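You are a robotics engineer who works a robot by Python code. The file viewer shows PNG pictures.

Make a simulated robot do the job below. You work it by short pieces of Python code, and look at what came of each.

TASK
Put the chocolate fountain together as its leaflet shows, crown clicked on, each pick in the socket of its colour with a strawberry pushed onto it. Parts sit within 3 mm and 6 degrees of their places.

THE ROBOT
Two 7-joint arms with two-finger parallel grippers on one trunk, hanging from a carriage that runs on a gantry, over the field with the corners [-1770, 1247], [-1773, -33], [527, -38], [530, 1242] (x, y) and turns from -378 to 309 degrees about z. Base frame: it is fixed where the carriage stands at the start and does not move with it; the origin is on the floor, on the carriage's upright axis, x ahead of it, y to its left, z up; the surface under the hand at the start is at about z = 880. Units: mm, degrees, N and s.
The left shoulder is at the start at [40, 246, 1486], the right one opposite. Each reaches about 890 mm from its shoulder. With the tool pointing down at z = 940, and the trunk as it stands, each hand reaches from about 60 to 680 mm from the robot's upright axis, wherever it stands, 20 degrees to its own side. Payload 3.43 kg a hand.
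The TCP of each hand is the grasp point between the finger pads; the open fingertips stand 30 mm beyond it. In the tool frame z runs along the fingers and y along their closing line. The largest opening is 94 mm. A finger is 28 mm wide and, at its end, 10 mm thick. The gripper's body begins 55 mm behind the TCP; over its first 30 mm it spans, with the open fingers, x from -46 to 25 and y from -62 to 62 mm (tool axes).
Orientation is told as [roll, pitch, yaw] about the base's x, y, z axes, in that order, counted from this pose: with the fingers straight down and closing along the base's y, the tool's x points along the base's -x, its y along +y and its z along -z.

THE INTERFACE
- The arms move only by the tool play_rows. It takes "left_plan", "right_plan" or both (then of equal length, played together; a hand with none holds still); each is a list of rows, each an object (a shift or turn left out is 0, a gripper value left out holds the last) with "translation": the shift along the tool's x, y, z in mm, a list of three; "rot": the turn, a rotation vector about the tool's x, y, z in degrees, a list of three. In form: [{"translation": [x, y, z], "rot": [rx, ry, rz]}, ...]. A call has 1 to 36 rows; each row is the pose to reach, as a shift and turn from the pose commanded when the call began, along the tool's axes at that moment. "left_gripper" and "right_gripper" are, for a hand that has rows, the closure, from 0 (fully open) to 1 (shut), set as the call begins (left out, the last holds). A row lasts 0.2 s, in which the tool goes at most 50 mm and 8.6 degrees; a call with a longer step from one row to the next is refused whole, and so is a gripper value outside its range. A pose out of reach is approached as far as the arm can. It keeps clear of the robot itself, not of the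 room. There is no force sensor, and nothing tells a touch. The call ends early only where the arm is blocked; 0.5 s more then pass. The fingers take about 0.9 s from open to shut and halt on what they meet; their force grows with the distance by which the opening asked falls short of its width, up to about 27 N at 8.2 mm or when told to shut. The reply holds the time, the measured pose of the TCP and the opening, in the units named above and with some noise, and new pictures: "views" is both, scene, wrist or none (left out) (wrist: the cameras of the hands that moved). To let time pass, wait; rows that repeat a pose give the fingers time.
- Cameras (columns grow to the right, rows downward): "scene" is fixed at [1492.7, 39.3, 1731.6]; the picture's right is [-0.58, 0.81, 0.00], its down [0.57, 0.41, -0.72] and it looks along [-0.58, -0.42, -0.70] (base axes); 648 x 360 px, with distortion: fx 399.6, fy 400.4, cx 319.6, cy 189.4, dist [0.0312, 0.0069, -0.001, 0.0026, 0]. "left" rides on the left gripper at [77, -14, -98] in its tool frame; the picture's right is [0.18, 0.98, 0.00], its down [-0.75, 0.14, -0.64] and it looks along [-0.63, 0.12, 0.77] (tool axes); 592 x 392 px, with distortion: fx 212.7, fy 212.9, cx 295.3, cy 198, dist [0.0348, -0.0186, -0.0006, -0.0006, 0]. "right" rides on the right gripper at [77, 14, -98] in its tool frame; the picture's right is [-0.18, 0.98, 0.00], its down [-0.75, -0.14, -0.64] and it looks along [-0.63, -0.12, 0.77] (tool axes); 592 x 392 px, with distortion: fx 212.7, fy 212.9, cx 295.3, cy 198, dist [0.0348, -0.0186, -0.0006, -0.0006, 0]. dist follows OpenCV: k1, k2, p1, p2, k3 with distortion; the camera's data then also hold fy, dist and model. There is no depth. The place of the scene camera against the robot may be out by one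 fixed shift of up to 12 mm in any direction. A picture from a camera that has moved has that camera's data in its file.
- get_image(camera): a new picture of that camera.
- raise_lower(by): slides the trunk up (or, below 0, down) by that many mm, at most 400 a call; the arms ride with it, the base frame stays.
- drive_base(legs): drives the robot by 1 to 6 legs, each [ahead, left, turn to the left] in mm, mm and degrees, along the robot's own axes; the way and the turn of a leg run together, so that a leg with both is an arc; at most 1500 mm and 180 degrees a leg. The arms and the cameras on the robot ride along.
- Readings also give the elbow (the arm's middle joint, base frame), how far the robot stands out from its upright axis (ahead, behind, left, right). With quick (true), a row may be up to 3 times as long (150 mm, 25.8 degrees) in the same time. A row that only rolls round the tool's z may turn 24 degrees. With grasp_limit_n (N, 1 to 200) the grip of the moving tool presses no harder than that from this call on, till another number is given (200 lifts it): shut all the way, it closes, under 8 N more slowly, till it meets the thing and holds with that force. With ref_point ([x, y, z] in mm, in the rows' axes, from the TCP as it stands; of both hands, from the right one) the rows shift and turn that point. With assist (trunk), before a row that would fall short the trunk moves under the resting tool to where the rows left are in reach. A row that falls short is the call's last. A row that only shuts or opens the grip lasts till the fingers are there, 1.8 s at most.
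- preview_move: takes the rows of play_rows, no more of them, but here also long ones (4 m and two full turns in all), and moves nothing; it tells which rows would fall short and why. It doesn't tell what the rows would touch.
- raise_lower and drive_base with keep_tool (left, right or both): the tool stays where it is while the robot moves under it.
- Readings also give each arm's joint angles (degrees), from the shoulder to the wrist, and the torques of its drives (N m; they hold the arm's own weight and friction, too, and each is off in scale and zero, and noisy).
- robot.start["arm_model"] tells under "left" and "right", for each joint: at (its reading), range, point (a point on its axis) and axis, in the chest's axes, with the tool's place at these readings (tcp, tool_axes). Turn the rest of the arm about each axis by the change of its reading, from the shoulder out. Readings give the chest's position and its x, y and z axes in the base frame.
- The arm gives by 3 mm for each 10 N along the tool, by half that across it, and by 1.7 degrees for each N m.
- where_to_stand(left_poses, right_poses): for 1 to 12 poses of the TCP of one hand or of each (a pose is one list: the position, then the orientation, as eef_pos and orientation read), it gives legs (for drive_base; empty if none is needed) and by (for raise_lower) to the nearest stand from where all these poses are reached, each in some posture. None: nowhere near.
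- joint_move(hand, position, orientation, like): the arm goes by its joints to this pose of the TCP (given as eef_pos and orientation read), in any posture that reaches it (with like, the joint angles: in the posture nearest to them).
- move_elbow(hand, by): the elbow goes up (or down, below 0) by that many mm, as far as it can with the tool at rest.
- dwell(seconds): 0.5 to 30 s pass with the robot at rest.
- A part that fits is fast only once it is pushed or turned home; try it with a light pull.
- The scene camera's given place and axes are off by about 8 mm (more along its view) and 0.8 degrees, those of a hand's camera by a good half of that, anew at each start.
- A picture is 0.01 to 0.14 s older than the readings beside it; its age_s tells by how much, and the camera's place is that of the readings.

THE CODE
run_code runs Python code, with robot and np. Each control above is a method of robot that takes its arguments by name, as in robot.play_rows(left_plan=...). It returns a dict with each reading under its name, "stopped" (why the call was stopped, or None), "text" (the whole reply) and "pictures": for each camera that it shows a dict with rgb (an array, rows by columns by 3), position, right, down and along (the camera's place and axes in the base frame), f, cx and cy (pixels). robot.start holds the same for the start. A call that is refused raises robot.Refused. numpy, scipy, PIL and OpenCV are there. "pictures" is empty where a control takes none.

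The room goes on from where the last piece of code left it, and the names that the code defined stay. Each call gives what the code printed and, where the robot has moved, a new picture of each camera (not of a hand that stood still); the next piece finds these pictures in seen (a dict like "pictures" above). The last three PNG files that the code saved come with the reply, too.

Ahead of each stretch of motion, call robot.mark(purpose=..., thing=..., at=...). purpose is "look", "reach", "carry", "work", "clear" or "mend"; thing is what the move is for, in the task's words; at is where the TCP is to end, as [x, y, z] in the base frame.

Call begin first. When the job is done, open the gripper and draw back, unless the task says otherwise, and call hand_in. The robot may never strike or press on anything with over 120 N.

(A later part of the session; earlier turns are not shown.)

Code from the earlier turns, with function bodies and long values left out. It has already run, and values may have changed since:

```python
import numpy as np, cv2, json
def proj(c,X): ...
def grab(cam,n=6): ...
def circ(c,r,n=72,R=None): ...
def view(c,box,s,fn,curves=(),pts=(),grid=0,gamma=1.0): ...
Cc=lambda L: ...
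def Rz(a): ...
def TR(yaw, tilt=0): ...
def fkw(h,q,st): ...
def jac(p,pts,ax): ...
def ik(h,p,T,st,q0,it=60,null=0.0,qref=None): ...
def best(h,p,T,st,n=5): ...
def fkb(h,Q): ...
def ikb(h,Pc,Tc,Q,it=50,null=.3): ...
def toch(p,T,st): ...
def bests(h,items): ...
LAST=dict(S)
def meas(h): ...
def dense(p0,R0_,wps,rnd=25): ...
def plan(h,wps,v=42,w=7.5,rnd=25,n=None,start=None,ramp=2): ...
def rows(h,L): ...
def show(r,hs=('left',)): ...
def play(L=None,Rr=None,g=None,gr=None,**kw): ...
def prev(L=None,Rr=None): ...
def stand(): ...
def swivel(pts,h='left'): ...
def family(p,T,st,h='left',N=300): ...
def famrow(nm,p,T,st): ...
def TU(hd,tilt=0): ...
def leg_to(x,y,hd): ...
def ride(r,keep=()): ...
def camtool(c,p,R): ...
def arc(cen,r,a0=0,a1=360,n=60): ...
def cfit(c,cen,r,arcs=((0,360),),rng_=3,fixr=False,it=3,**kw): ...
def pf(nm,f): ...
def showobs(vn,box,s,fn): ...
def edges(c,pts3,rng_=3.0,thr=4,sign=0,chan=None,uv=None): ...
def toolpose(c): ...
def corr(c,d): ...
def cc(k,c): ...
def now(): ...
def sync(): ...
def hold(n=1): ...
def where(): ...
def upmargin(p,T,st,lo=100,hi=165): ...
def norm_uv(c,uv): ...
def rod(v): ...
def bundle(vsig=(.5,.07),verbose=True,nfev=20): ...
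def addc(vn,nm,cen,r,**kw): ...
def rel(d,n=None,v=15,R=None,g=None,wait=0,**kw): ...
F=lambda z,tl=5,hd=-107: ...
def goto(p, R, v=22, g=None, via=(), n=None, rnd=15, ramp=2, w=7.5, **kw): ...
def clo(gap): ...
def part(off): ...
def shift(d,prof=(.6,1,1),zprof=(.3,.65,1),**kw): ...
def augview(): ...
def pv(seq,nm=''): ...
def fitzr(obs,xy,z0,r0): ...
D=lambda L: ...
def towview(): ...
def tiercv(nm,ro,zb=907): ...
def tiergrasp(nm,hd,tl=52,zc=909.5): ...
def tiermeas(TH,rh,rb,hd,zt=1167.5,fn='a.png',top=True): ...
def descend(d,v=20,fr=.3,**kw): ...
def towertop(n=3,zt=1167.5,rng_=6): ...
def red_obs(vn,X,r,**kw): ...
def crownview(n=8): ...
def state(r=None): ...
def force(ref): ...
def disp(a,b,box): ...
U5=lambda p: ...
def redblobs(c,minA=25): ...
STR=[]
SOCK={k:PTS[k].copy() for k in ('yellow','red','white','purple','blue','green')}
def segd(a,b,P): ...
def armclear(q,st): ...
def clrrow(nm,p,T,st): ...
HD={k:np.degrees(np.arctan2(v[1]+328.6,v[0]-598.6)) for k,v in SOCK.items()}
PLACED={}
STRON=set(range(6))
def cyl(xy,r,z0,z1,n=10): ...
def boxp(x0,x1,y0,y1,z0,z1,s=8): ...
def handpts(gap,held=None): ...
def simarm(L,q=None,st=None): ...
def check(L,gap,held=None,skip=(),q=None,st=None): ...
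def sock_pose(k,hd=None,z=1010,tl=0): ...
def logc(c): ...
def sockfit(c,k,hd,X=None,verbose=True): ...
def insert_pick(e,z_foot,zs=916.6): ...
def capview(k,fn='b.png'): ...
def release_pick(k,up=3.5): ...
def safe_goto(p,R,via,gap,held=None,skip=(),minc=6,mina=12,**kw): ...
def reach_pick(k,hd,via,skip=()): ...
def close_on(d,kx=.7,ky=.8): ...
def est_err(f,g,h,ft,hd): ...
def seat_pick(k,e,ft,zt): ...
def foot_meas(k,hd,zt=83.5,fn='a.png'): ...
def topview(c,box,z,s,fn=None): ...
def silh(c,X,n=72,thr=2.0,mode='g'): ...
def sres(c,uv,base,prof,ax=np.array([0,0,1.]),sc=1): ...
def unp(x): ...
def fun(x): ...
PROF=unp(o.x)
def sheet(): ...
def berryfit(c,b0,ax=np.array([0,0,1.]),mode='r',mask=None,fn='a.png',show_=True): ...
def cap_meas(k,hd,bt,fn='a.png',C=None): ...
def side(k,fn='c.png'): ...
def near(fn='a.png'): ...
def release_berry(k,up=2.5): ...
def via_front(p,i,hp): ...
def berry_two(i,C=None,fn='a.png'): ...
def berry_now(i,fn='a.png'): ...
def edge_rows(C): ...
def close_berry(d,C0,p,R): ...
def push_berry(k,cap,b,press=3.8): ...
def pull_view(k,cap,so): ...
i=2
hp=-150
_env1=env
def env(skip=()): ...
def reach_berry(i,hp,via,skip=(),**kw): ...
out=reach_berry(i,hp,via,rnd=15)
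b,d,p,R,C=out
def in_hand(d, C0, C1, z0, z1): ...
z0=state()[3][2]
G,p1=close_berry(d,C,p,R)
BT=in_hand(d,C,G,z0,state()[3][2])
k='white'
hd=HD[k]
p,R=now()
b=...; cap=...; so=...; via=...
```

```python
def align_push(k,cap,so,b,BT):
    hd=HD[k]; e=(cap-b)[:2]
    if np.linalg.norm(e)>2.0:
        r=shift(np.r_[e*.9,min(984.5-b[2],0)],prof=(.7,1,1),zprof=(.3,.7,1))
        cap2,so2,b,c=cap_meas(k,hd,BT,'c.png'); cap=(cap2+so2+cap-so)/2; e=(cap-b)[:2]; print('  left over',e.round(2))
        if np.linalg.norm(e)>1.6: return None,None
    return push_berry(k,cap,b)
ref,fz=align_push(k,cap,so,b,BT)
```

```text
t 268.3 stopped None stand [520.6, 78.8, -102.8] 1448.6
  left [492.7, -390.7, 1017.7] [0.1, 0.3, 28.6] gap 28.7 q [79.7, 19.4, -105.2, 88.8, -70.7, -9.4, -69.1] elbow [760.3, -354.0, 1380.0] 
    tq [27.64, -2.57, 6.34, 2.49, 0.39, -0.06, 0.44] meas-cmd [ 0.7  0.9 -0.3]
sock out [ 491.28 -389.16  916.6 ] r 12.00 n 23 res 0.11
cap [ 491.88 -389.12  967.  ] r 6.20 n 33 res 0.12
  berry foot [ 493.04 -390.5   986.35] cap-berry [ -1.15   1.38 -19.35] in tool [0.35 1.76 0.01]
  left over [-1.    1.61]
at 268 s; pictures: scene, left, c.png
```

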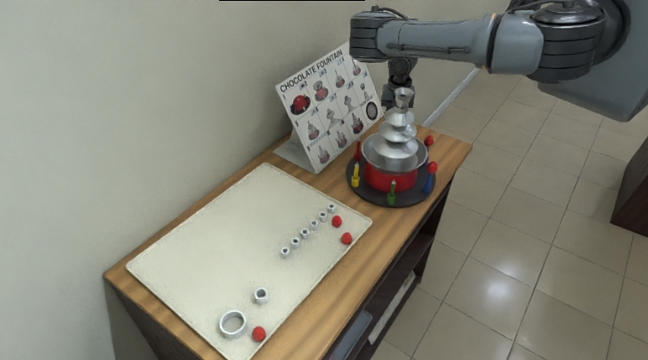

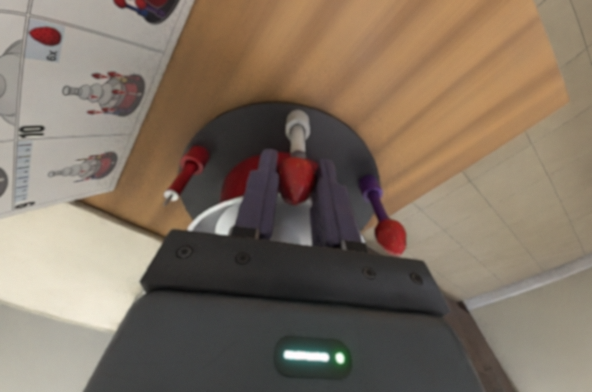

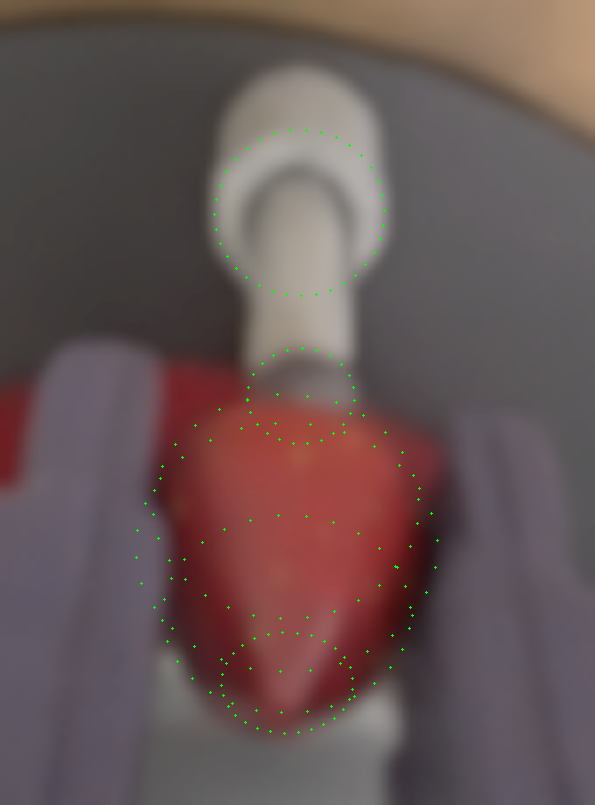

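```python
p,R=now(); b=p+R@BT
ref,fz=push_berry(k,b+np.array([-0.75,1.1,0]),b)
```

```text
t 269.5 stopped None stand [520.6, 78.8, -102.8] 1448.6
  left [490.7, -390.3, 1007.1] [0.1, 0.3, 28.6] gap 28.7 q [78.7, 18.9, -105.8, 87.5, -69.7, -9.8, -69.9] elbow [755.7, -347.2, 1373.3] 
    tq [28.66, -2.99, 6.01, 2.19, 0.58, -0.07, 0.41] meas-cmd [-0.6  0.2  0.5]
   push up on tool -0.6 N; fk z moved -11.07; read z 1007.1 cam z 1006.71
berry in hand (array([ 0.11, -0.02]), 0.991)
t 270.6 stopped None stand [520.6, 78.8, -102.8] 1448.7
  left [490.8, -391.2, 998.3] [0.2, 0.5, 28.6] gap 28.7 q [77.8, 18.6, -106.2, 86.2, -68.6, -10.2, -70.9] elbow [755.9, -349.4, 1366.3] 
    tq [22.68, -1.77, 3.67, 0.96, 0.29, -0.28, 0.43] meas-cmd [-0.5 -0.7  4.5]
   push up on tool 10.8 N; fk z moved -20.42; read z 998.3 cam z 997.82
berry in hand (array([-0.25,  0.18]), 0.987) berry foot z 965.9
at 271 s; pictures: scene, left, a.png
```

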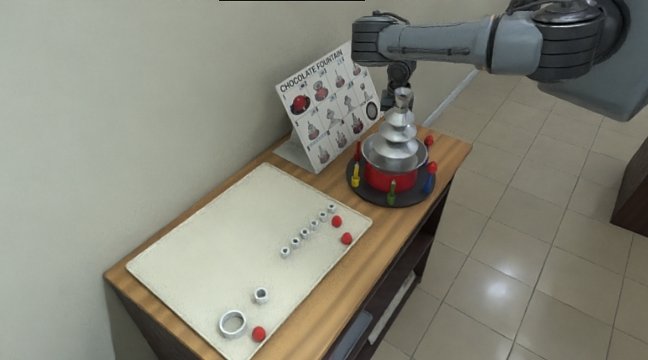

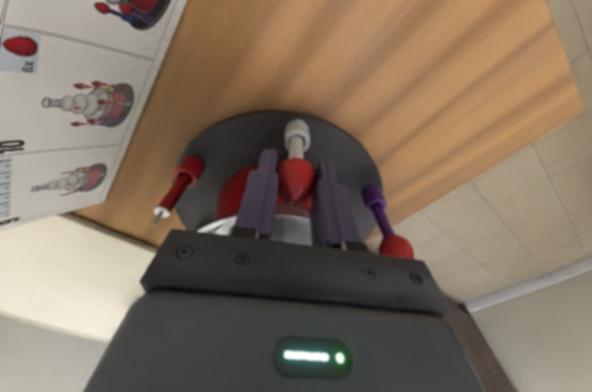

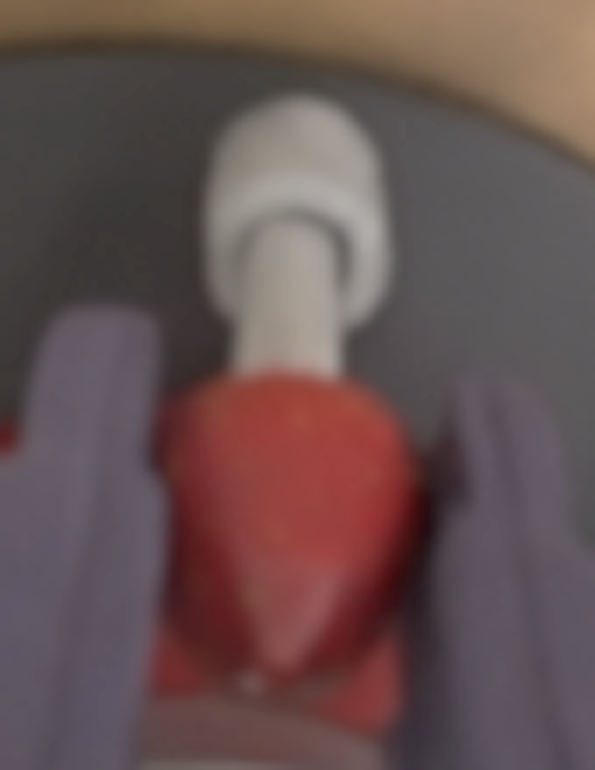

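```python
r=shift([0,0,18],prof=(1,1,1),zprof=(.35,.75,1)); fz=force(ref)
pull_view(k,cap,so)
```

```text
t 271.5 stopped None stand [520.6, 78.8, -102.8] 1448.5
  left [490.8, -390.1, 1010.3] [0.2, 0.4, 28.6] gap 28.7 q [79.0, 19.1, -105.4, 87.9, -70.2, -9.7, -69.7] elbow [758.9, -349.1, 1374.0] 
    tq [27.76, -2.52, 6.45, 2.23, 0.05, -0.02, 0.41] meas-cmd [-0.5  0.4 -1.5]
   push up on tool -0.2 N; fk z moved -6.75; read z 1010.3 cam z 1010.63
at 272 s; pictures: scene, left, a.png
```

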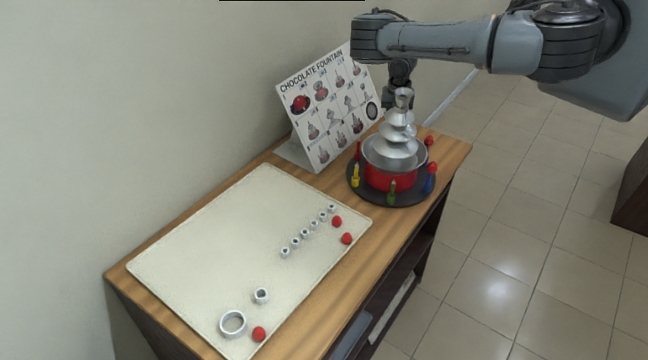

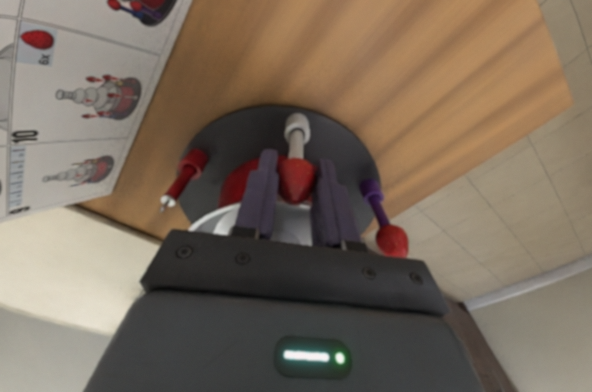

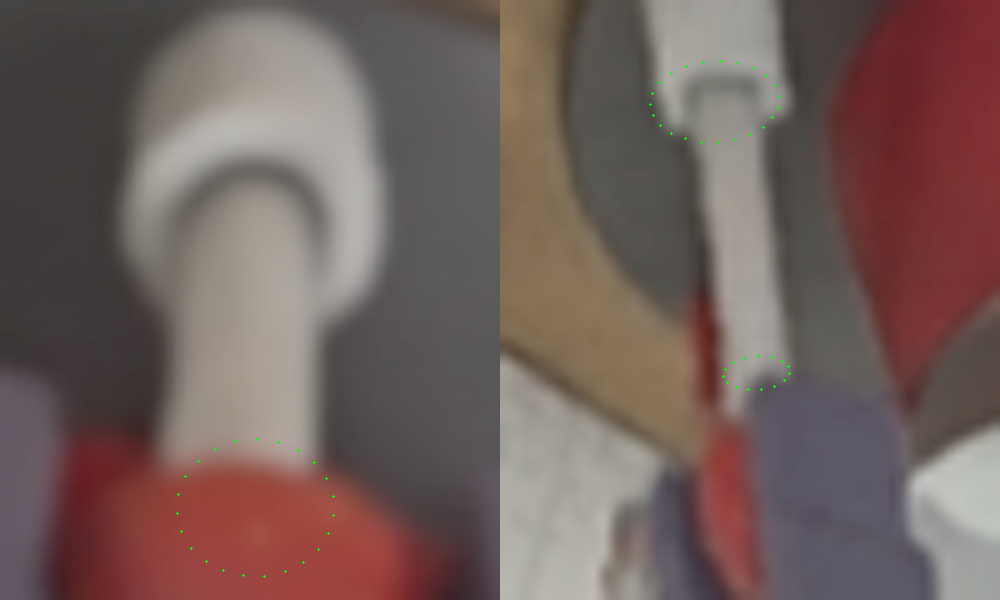

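```python
r=shift([0,0,-17.2],prof=(1,1,1),zprof=(.45,.82,1)); fz=force(ref)
release_berry('white',up=2.8)
p,R=now(); i=4; hp=-92
via=[((p[0],p[1],1046),TU(-151)),((505,-440,1050),TU(-150)),((590,-484,1042),TU(-140)),((730,-478,1040),TU(-125)),((1000,-390,1030),TU(-102)),((STR[i][0]-15,STR[i][1]-6,1000),TU(hp))]
L=plan('left',via+[((STR[i][0],STR[i][1]-2,958),TU(hp)),((STR[i][0],STR[i][1]-2,916),TU(hp))],v=40,rnd=15,w=7.5); mc,ac,Q=check(L,52); print(Q[-5:].round()); prev(L)
robot.mark(purpose='reach',thing='strawberry',at=[round(STR[i][0]),round(STR[i][1]),917])
if Q[-1][3]>25:
    r=safe_goto((STR[i][0],STR[i][1]-2,958),TU(hp),via,52,rnd=15)
    if r:
        b,d,p,R,C=berry_now(i,'c.png'); topview(cc('left',C),(1180,-360,1300,-260),889,6,'a.png')
```

```text
t 272.3 stopped None stand [520.6, 78.8, -102.8] 1448.8
  left [491.2, -391.0, 997.8] [0.0, 0.4, 28.6] gap 28.7 q [77.8, 18.4, -106.1, 86.3, -69.0, -10.5, -70.6] elbow [753.1, -348.8, 1367.8] 
    tq [23.39, -2.16, 5.03, 1.35, 0.51, -0.35, 0.42] meas-cmd [-0.1 -0.5  3.2]
   push up on tool 7.6 N; fk z moved -19.62; read z 997.8 cam z 999.20
t 273.0 stopped None stand [520.6, 78.8, -102.8] 1448.4
  left [492.4, -389.8, 997.3] [0.0, 0.4, 28.6] gap 51.7 q [77.7, 18.7, -106.2, 86.6, -68.8, -10.7, -70.5] elbow [756.8, -347.6, 1367.2] 
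    tq [27.71, -2.87, 6.17, 2.11, 0.46, -0.05, 0.35] meas-cmd [ 1.1  0.7 -0.1]
  clear {'fountain': 16, 'leaflet': 50, 'set yellow': 57, 'set red': 32, 'set white': 9, 'straw4': 11, 'holders': 12, 'rim': 8} arm 42 q end [  53.   75. -122.   44.  -26.   33.  -86.] swivel 166
[[  74.   90. -114.   67.  -52.   15.  -99.]
 [  70.   87. -117.   59.  -48.   22. -100.]
 [  63.   81. -122.   51.  -36.   29.  -93.]
 [  57.   77. -123.   47.  -29.   32.  -88.]
 [  53.   75. -122.   44.  -26.   33.  -86.]]
26 rows: every row is in reach
  clear {'fountain': 16, 'leaflet': 50, 'set yellow': 57, 'set red': 32, 'set white': 9, 'straw4': 23, 'holders': 22, 'rim': 38} arm 42 q end [  63.   82. -121.   52.  -37.   28.  -94.] swivel 157
t 278.8 stopped None stand [520.6, 78.8, -102.8] 1451.0
  left [1239.1, -312.8, 957.5] [0.0, -0.4, 87.8] gap 51.7 q [55.9, 81.9, -113.1, 50.6, -38.5, 27.9, -95.5] elbow [1063.0, -147.3, 1399.2] 
    tq [9.72, 8.54, 2.8, -3.2, 0.42, -0.09, 0.46] meas-cmd [ 0.3 -0.7 -1.1]
  tool [1238.01 -313.34  956.46] [-0.   -0.34 87.85] err [-1.52 -2.5  -1.54] ang [ 0.34 -0.01 -0.15]
  berry [1238.59 -311.02  883.  ] scale 0.998 n 35 res 0.27
  tool [1238.01 -313.34  956.46] berry(h10) in tool [-1.96 -0.49 63.47]
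at 279 s; pictures: scene, left, b.png, c.png, a.png
```

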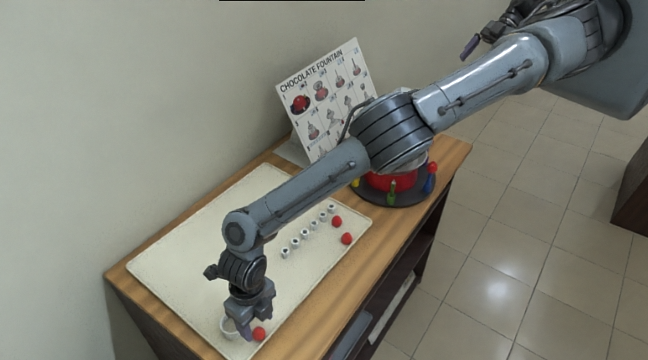

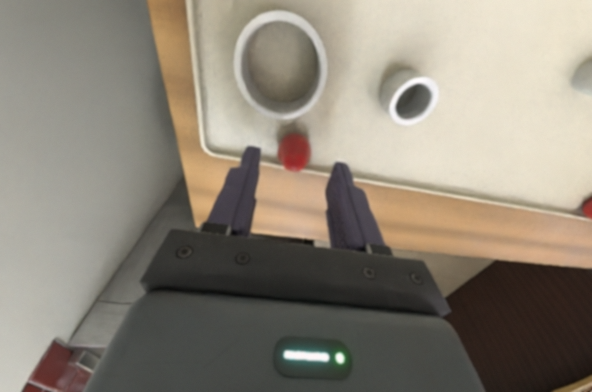

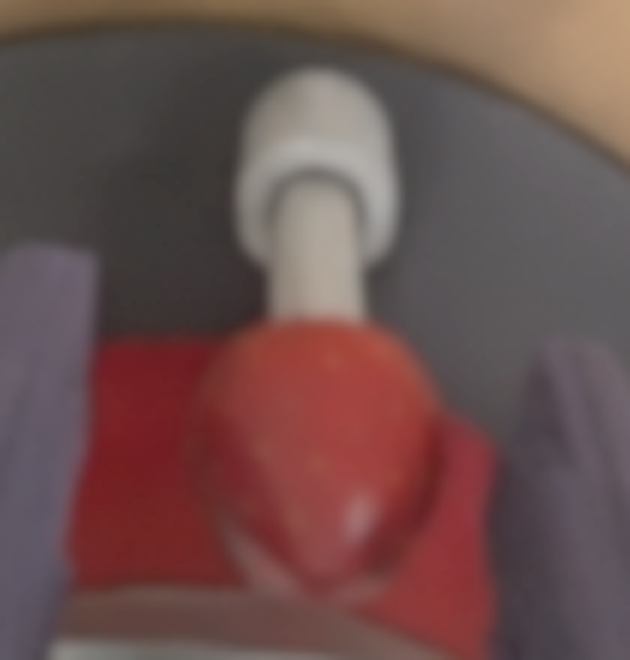

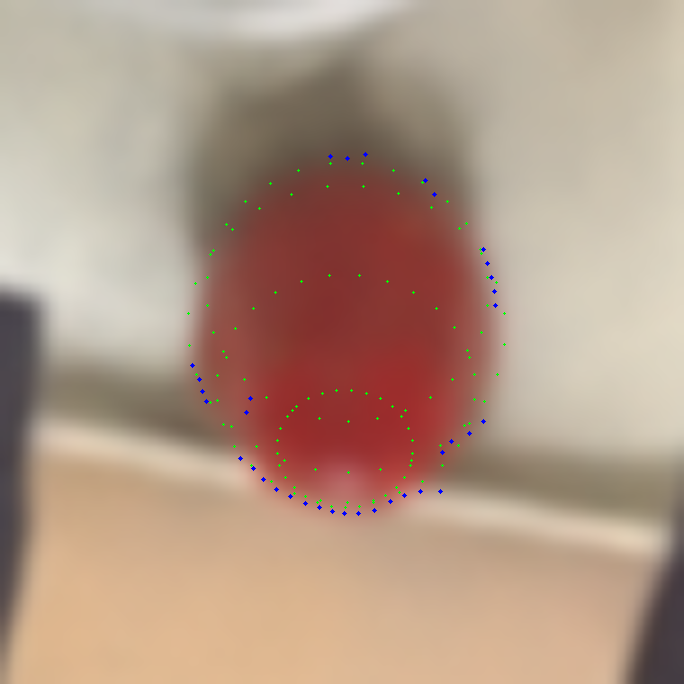

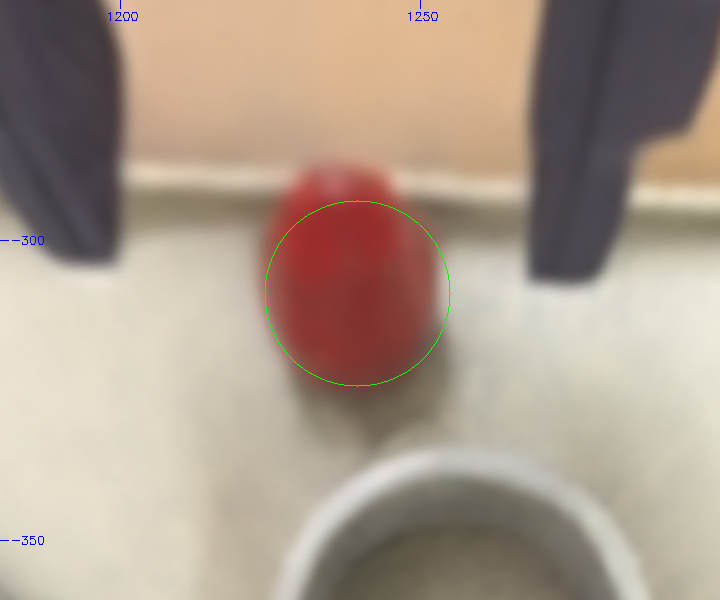

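```python
tip=p+R@[-2.5,0.4,d[2]]; e=(b-tip)[:2]; print(e)
ref=state()
r=descend([e[0]*.9,e[1]*.9,917.0-p[2]],v=16); force(ref)
out=berry_now(i)
```

```text
[ 0.87191507 -0.57634281]
t 280.2 stopped None stand [520.6, 78.8, -102.8] 1450.9
  left [1238.4, -312.0, 918.8] [-0.1, -0.4, 87.8] gap 51.7 q [47.5, 75.3, -113.2, 43.0, -30.2, 32.3, -89.8] elbow [1045.7, -165.9, 1366.6] 
    tq [10.59, 10.06, 2.2, -4.23, 0.45, -0.02, 0.43] meas-cmd [-1.1  0.6 -0.4]
   push up on tool -4.0 N; fk z moved -38.74; read z 918.8 cam z 918.42
  berry [1239.56 -310.85  883.  ] scale 0.994 n 56 res 0.27
  tool [1239.58 -314.26  918.42] berry(h10) in tool [-3.23  0.17 25.44]
at 280 s; pictures: scene, left, a.png
```

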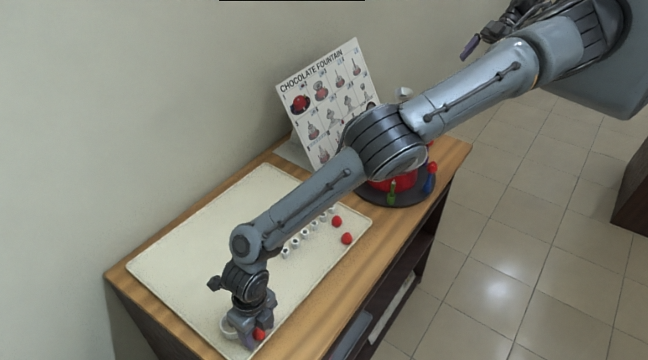

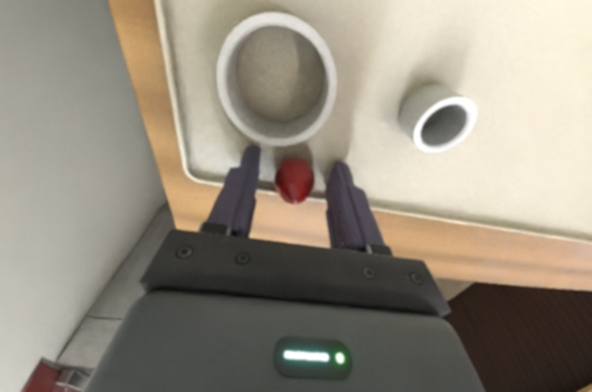

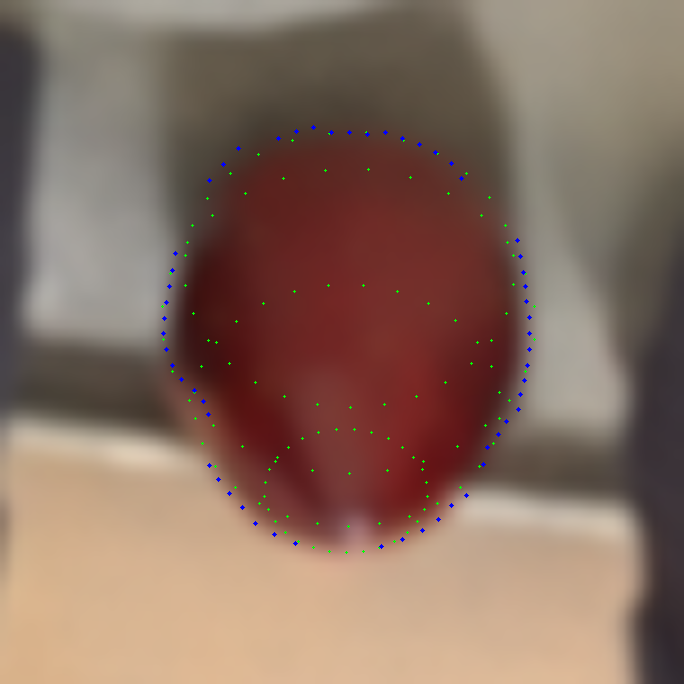

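```python
b,d,p,R,C=out
z0=state()[3][2]
G,p1=close_berry(np.array([0,0.3]),C,p,R); BT=in_hand(d,C,G,z0,state()[3][2])
STRON.discard(4); k='red'; hd=HD[k]; p,R=now()
def over(k,BT,h=991): 
    T=TU(HD[k]); return np.r_[SOCK[k][:2],h]-T@BT,T
if 27<LAST['left_finger_gap']<31:
    robot.mark(purpose='carry',thing='strawberry',at=[597,-455,1000])
    via=[((p[0],p[1],972),TU(-92)),((p[0]-70,p[1]-20,1012),TU(-92)),((740,-470,1036),TU(-92)),((640,-470,1034),TU(-92))]
    r=safe_goto(*over(k,BT),via,29,held=(15,34),skip=('set '+k,'rim'))
    if r: cap,so,b,c=cap_meas(k,hd,BT)
```

```text
t 281.8 stopped None stand [520.6, 78.8, -102.8] 1450.9
  left [1239.6, -312.6, 918.0] [-0.1, -0.4, 87.8] gap 28.4 q [47.1, 75.0, -113.2, 42.5, -29.8, 32.6, -89.6] elbow [1045.3, -161.8, 1362.2] 
    tq [8.94, 9.93, 2.18, -4.06, 0.39, -0.09, 0.39] meas-cmd [-0.   0.   0.9]
  tool [1239.75 -312.81  917.81] edges before (np.float64(145.5), np.float64(203.5)) after (np.float64(145.6), np.float64(203.9))
  edge shift [0.1 0.4] BT [-2.59  0.4  34.12]
  clear {'fountain': 17, 'leaflet': 53, 'holders': 10} arm 49 q end [ 76.  33. -98.  85. -74. -10. -28.] swivel 106
t 286.5 stopped None stand [520.6, 78.8, -102.8] 1452.1
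  left [597.0, -453.4, 1024.1] [-0.3, 0.4, 87.9] gap 28.4 q [76.3, 33.5, -98.3, 86.3, -73.3, -10.8, -26.8] elbow [841.2, -334.7, 1374.3] 
    tq [28.67, -2.12, 6.16, 3.14, 0.27, -0.1, 0.43] meas-cmd [-0.2  2.  -0.3]
  tool [ 596.72 -452.82 1023.26] [-0.11  0.39 88.02] err [-0.6   2.78 -1.87] ang [-0.39 -0.1  -0.09]
sock out [ 595.93 -452.22  916.6 ] r 12.00 n 24 res 0.21
cap [ 596.65 -451.43  967.  ] r 6.20 n 40 res 0.19
  berry foot [ 596.47 -450.45  989.12] cap-berry [  0.18  -0.98 -22.12] in tool [ 0.97 -0.21  0.01]
at 287 s; pictures: scene, left, b.png, a.png
```

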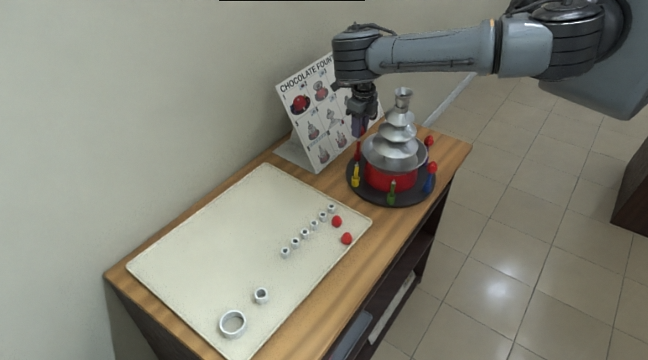

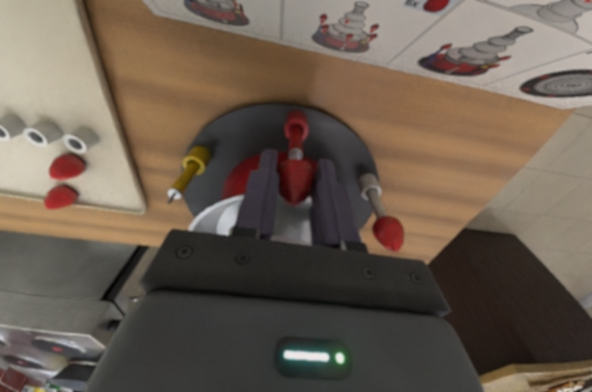

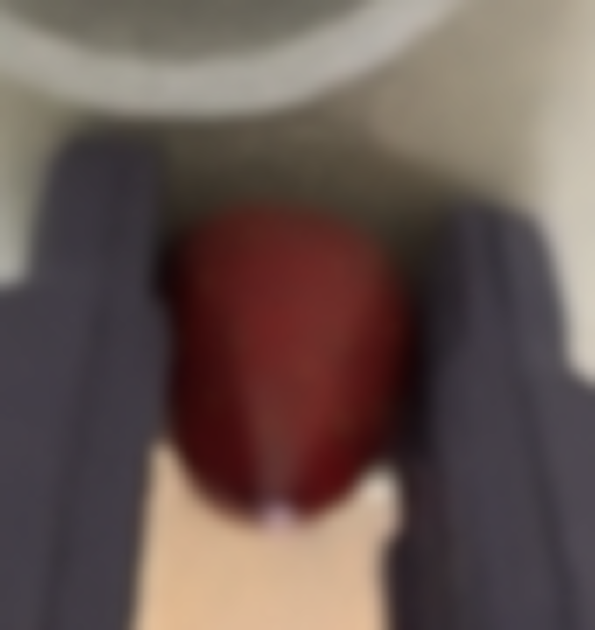

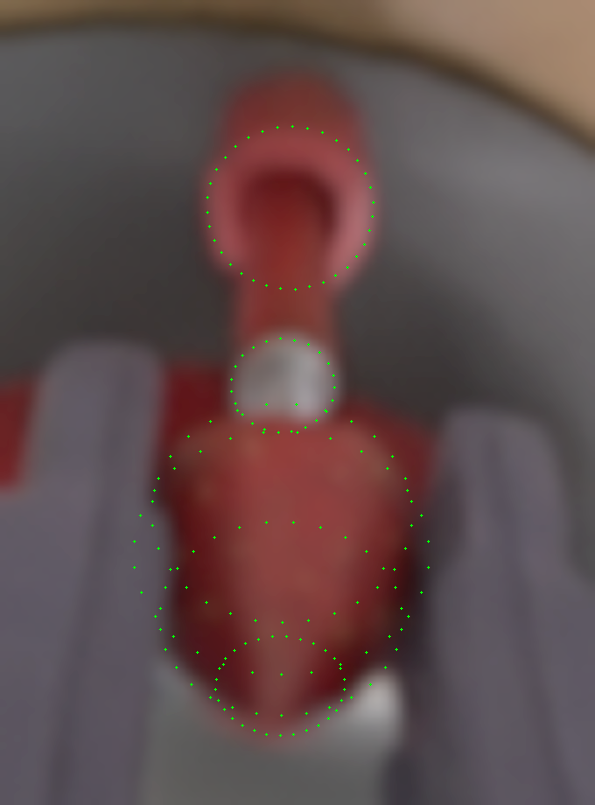

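```python
ref,fz=push_berry(k,b+np.array([0.1,-1.35,0]),b)
import shutil; shutil.copy('a.png','b.png')
if fz is not None and fz>6:
    r=shift([0,0,18],prof=(1,1,1),zprof=(.35,.75,1)); force(ref)
    pull_view(k,cap,so)
```

```text
t 287.6 stopped None stand [520.6, 78.8, -102.8] 1452.2
  left [598.1, -454.6, 1010.1] [-0.3, 0.4, 87.9] gap 28.4 q [75.1, 33.1, -98.7, 84.7, -71.9, -11.2, -28.1] elbow [842.4, -337.8, 1369.7] 
    tq [28.0, -1.59, 6.45, 2.64, 0.5, -0.14, 0.47] meas-cmd [ 0.8  2.1 -0.2]
   push up on tool 0.5 N; fk z moved -12.78; read z 1010.1 cam z 1009.88
berry in hand (array([0.28, 0.58]), 0.989)
t 288.5 stopped None stand [520.6, 78.8, -102.8] 1451.3
  left [596.9, -457.3, 1001.2] [0.2, 0.5, 87.8] gap 28.4 q [74.2, 32.6, -99.0, 83.2, -70.6, -11.5, -29.1] elbow [835.2, -332.9, 1364.9] 
    tq [22.34, -1.83, 4.47, 2.12, 0.12, -0.1, 0.45] meas-cmd [-0.4 -0.6  4.8]
   push up on tool 10.4 N; fk z moved -23.58; read z 1001.2 cam z 1001.85
berry in hand (array([0.25, 1.16]), 0.965) berry foot z 965.5
t 289.3 stopped None stand [520.6, 78.8, -102.8] 1451.1
  left [597.8, -455.5, 1013.8] [-0.1, 0.0, 88.2] gap 28.3 q [75.3, 33.2, -98.2, 84.6, -72.6, -10.8, -27.7] elbow [841.3, -337.8, 1372.0] 
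    tq [28.62, -1.24, 5.84, 2.16, -0.23, -0.18, 0.41] meas-cmd [ 0.5  1.2 -0.6]
   push up on tool 0.8 N; fk z moved -9.84; read z 1013.8 cam z 1014.35
at 289 s; pictures: scene, left, b.png, a.png
```

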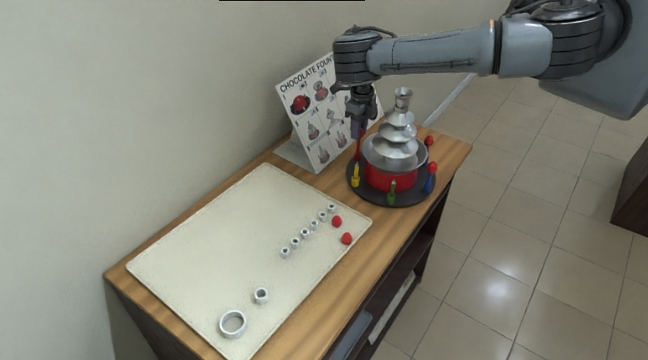

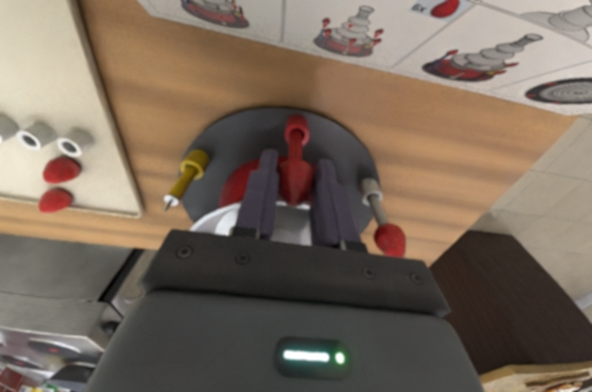

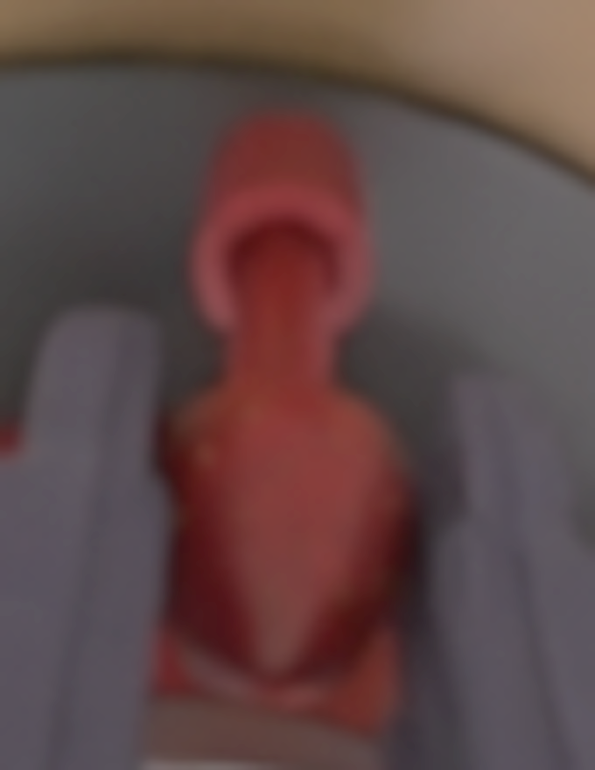

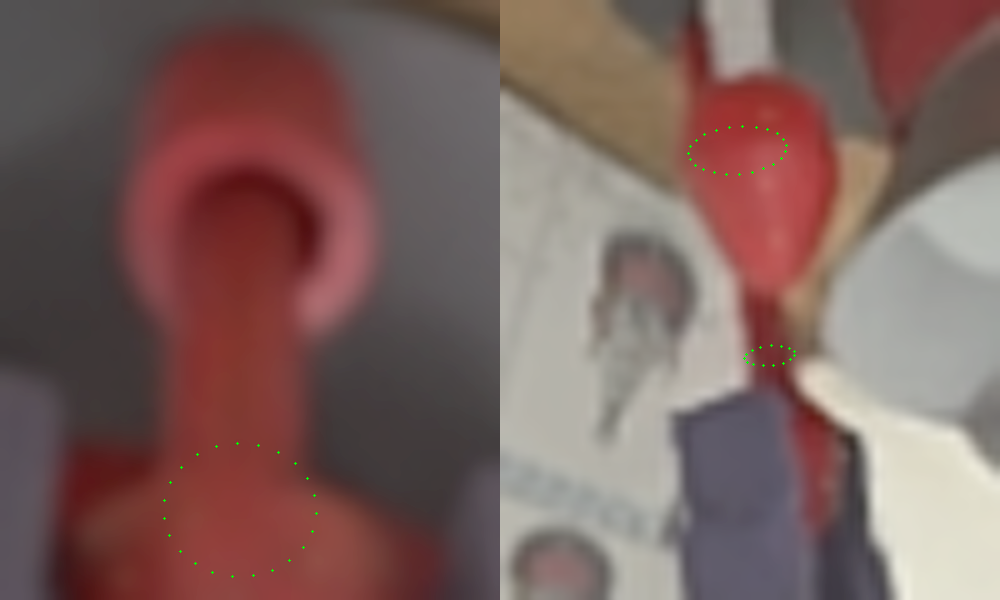

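```python
r=shift([0,0,-17.2],prof=(1,1,1),zprof=(.45,.82,1)); fz=force(ref)
release_berry('red',up=2.8)
p,R=now(); i=0; hp=-88
via=[((p[0],p[1],1048),TU(-92)),((660,-466,1050),TU(-92)),((760,-440,1036),TU(-90)),((STR[i][0]-10,STR[i][1]-8,1000),TU(hp))]
out=reach_berry(i,hp,via,rnd=15)
```

```text
t 290.2 stopped None stand [520.6, 78.8, -102.8] 1451.3
  left [596.0, -457.9, 1001.1] [-0.3, 0.1, 88.5] gap 28.3 q [74.1, 32.2, -98.8, 82.7, -71.3, -11.4, -28.7] elbow [835.9, -334.5, 1363.3] 
    tq [24.69, -1.98, 5.03, 1.87, 0.36, -0.19, 0.5] meas-cmd [-1.3 -1.2  3.9]
   push up on tool 6.8 N; fk z moved -23.72; read z 1001.1 cam z 1001.95
t 290.8 stopped None stand [520.6, 78.8, -102.8] 1450.9
  left [597.9, -456.2, 999.5] [-0.3, 0.1, 88.5] gap 52.2 q [74.0, 32.3, -98.8, 82.7, -71.2, -11.4, -28.8] elbow [834.0, -334.7, 1362.7] 
    tq [28.01, -2.76, 6.25, 2.22, 0.47, -0.14, 0.49] meas-cmd [ 0.6  0.5 -0.5]
  clear {'fountain': 19, 'leaflet': 50, 'set yellow': 41, 'set red': 10, 'straw0': 23, 'straw1': 36, 'holders': 29} arm 46 q end [  66.   73. -105.  103.  -54.  -15.  -49.] swivel 121
t 293.7 stopped None stand [520.6, 78.8, -102.8] 1449.7
  left [869.5, -353.7, 958.6] [0.0, 0.2, 91.9] gap 52.3 q [68.1, 74.4, -107.6, 104.1, -53.1, -14.5, -49.1] elbow [1034.1, -196.5, 1394.3] 
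    tq [15.61, 1.26, 4.71, 2.86, 0.4, -0.11, 0.42] meas-cmd [ 2.1  0.  -0. ]
  tool [ 870.03 -353.42  959.89] [ 0.11  0.1  92.01] err [ 2.06 -0.92  1.89] ang [-0.11  0.11  0.01]
  berry [ 868.81 -351.89  883.  ] scale 1.006 n 42 res 0.19
  tool [ 870.03 -353.42  959.89] berry(h10) in tool [-1.7   1.04 66.89]
t 295.2 stopped None stand [520.6, 78.8, -102.8] 1449.7
  left [866.9, -352.7, 916.6] [0.0, 0.2, 91.9] gap 52.3 q [63.4, 70.0, -108.8, 98.2, -47.1, -14.5, -50.8] elbow [1021.9, -208.7, 1376.8] 
    tq [15.51, 2.68, 4.33, 3.44, 0.39, -0.19, 0.43] meas-cmd [ 0.1 -0.5  1.1]
  berry [ 868.68 -351.11  883.  ] scale 1.004 n 69 res 0.14
  tool [ 867.32 -352.24  916.87] berry(h10) in tool [-1.13 -1.43 23.86]
at 295 s; pictures: scene, left, b.png, c.png, a.png
```

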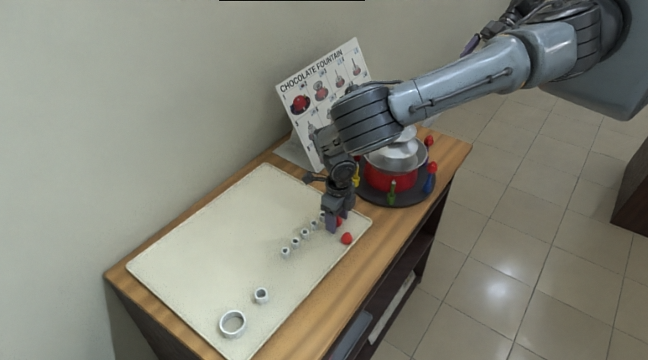

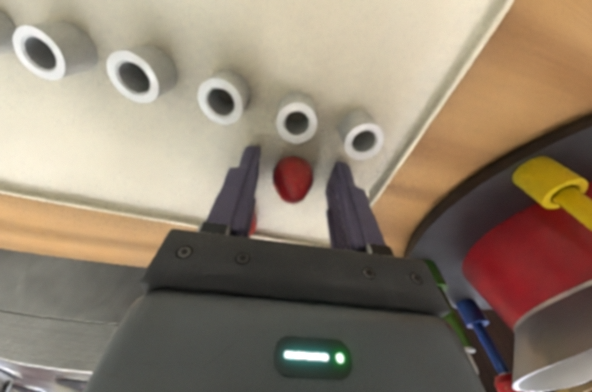

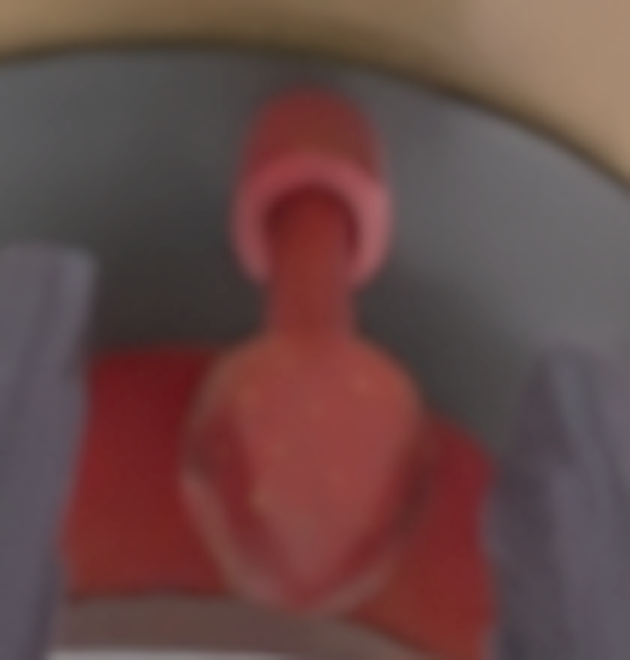

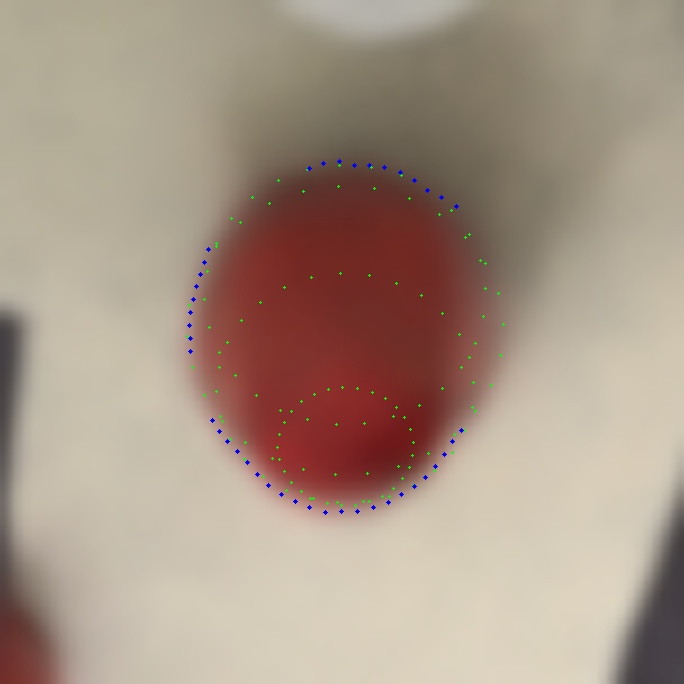

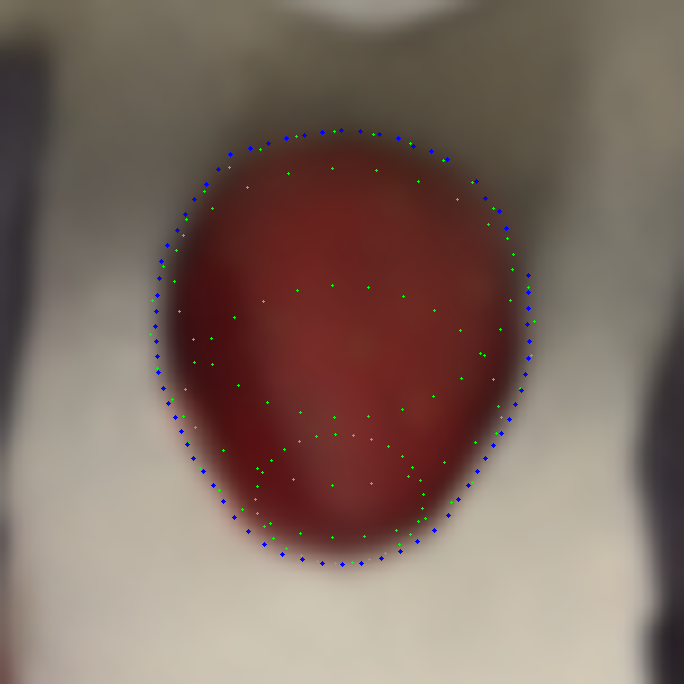

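```python
b,d,p,R,C=out
z0=state()[3][2]
G,p1=close_berry(d,C,p,R); BT=in_hand(d,C,G,z0,state()[3][2])
STRON.discard(0); k='yellow'; hd=HD[k]; p,R=now()
if 27<LAST['left_finger_gap']<31:
    robot.mark(purpose='carry',thing='strawberry',at=[704,-394,1000])
    via=[((p[0],p[1],972),TU(-86)),((p[0]-45,p[1]-18,1020),TU(-68)),((750,-402,1034),TU(-42))]
    r=safe_goto(*over(k,BT),via,29,held=(15,34),skip=('set '+k,))
    if r: cap,so,b,c=cap_meas(k,hd,BT)
```

```text
t 296.6 stopped None stand [520.6, 78.8, -102.8] 1449.7
  left [868.7, -351.9, 916.2] [0.0, 0.2, 91.9] gap 28.8 q [63.3, 70.2, -108.8, 98.2, -47.0, -14.5, -50.9] elbow [1023.3, -206.2, 1376.0] 
    tq [15.39, 2.41, 5.07, 2.83, 0.45, -0.12, 0.38] meas-cmd [0.3 0.3 0.7]
  tool [ 868.45 -352.6   916.68] edges before (np.float64(155.4), np.float64(202.8)) after (np.float64(154.8), np.float64(202.6))
  edge shift [-0.6 -0.2] BT [-0.68  0.4  33.64]
  clear {'fountain': 14, 'straw1': 29, 'holders': 18} arm 46 q end [ 73.  53. -97. 105. -73. -15.  32.] swivel 106
t 299.3 stopped None stand [520.6, 78.8, -102.8] 1450.1
  left [703.7, -392.4, 1023.5] [0.0, 0.0, 148.4] gap 28.8 q [73.3, 53.9, -97.6, 106.0, -72.1, -15.2, 32.0] elbow [949.7, -286.8, 1380.9] 
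    tq [22.36, -0.34, 5.94, 2.58, 0.5, 0.06, 0.39] meas-cmd [-1.   0.8  0. ]
  tool [ 704.84 -392.31 1024.06] [  0.09  -0.03 148.56] err [ 0.05  1.31 -0.58] ang [-0.06  0.07 -0.11]
sock out [ 705.44 -392.84  916.6 ] r 12.00 n 20 res 0.12
cap [ 704.39 -392.52  967.  ] r 6.20 n 36 res 0.25
  berry foot [ 704.01 -392.32  990.42] cap-berry [  0.38  -0.19 -23.42] in tool [ 0.42 -0.03 -0.  ]
at 299 s; pictures: scene, left, b.png, a.png
```

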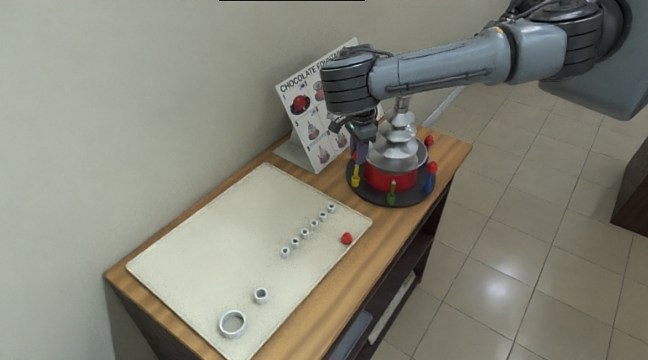

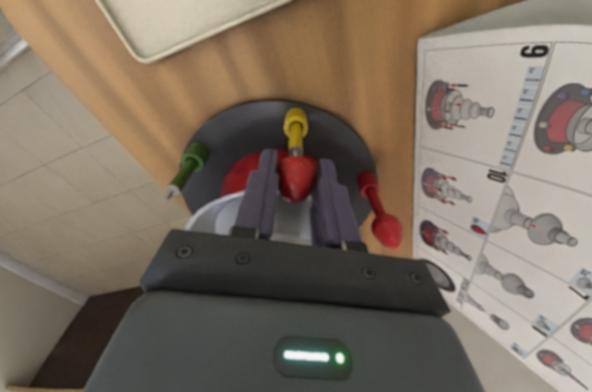

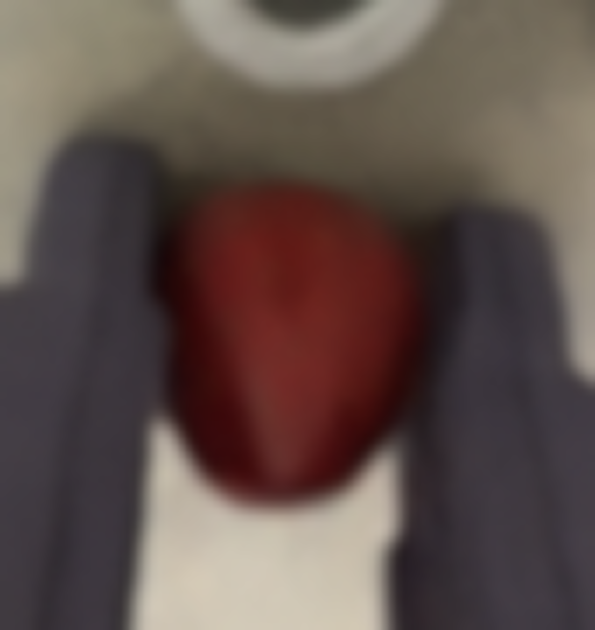

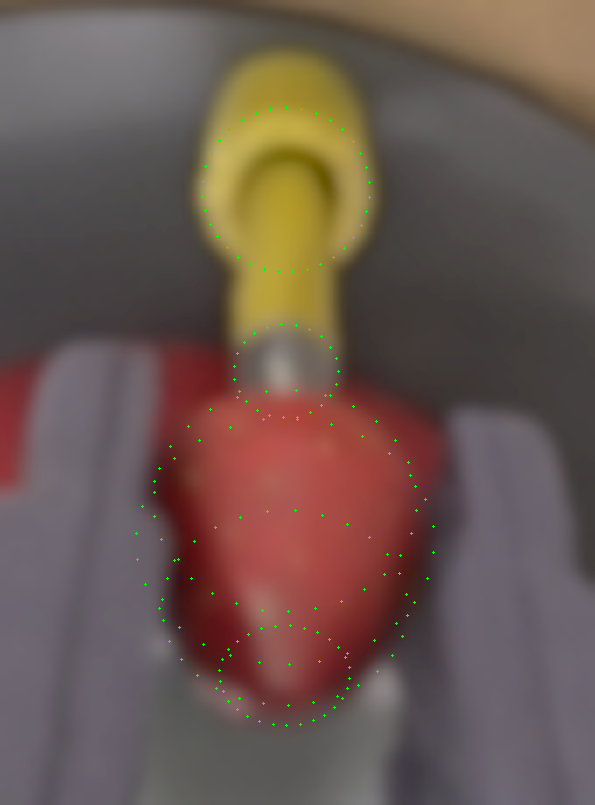

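```python
ref,fz=push_berry(k,cap,b)
shutil.copy('a.png','b.png')
if fz is not None and fz>6:
    r=shift([0,0,19],prof=(1,1,1),zprof=(.35,.75,1)); force(ref)
    pull_view(k,cap,so)
    S=cc('scene',grab('scene',12)); u=proj(S,np.r_[SOCK[k][:2],955]).round(); view(S,(u[0]-20,u[1]-25,u[0]+20,u[1]+25),12,'c.png',[circ(cap,6.2,12),circ(so,12,16)],gamma=.7)
```

```text
t 300.6 stopped None stand [520.6, 78.8, -102.8] 1450.1
  left [706.2, -392.9, 1007.5] [0.0, 0.0, 148.3] gap 28.8 q [71.5, 53.5, -98.2, 104.3, -70.0, -16.2, 30.4] elbow [947.2, -283.7, 1371.3] 
    tq [21.81, -0.97, 5.72, 3.35, 0.46, -0.12, 0.43] meas-cmd [ 1.1  0.5 -0.6]
   push up on tool 0.7 N; fk z moved -16.98; read z 1007.5 cam z 1008.22
berry in hand (array([0.12, 0.62]), 0.996)
t 301.3 stopped None stand [520.6, 78.8, -102.8] 1450.3
  left [705.8, -394.3, 1000.6] [0.1, 0.0, 148.4] gap 28.8 q [70.7, 53.0, -98.3, 103.2, -69.0, -16.5, 29.6] elbow [946.5, -284.0, 1373.0] 
    tq [17.03, 0.32, 4.31, 2.58, 0.66, -0.12, 0.38] meas-cmd [ 0.7 -0.9  3.5]
   push up on tool 9.4 N; fk z moved -24.10; read z 1000.6 cam z 999.61
berry in hand (array([0.35, 0.38]), 0.99) berry foot z 966.3
t 302.3 stopped None stand [520.6, 78.8, -102.8] 1450.1
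  left [704.2, -391.6, 1016.5] [0.1, 0.0, 148.4] gap 28.8 q [72.0, 53.9, -97.4, 105.4, -71.2, -16.0, 31.2] elbow [951.2, -281.1, 1379.9] 
    tq [22.4, -0.36, 5.85, 3.3, -0.11, 0.06, 0.49] meas-cmd [-0.9  1.8  0.4]
   push up on tool -0.2 N; fk z moved -8.29; read z 1016.5 cam z 1016.00
at 302 s; pictures: scene, left, b.png, a.png, c.png
```

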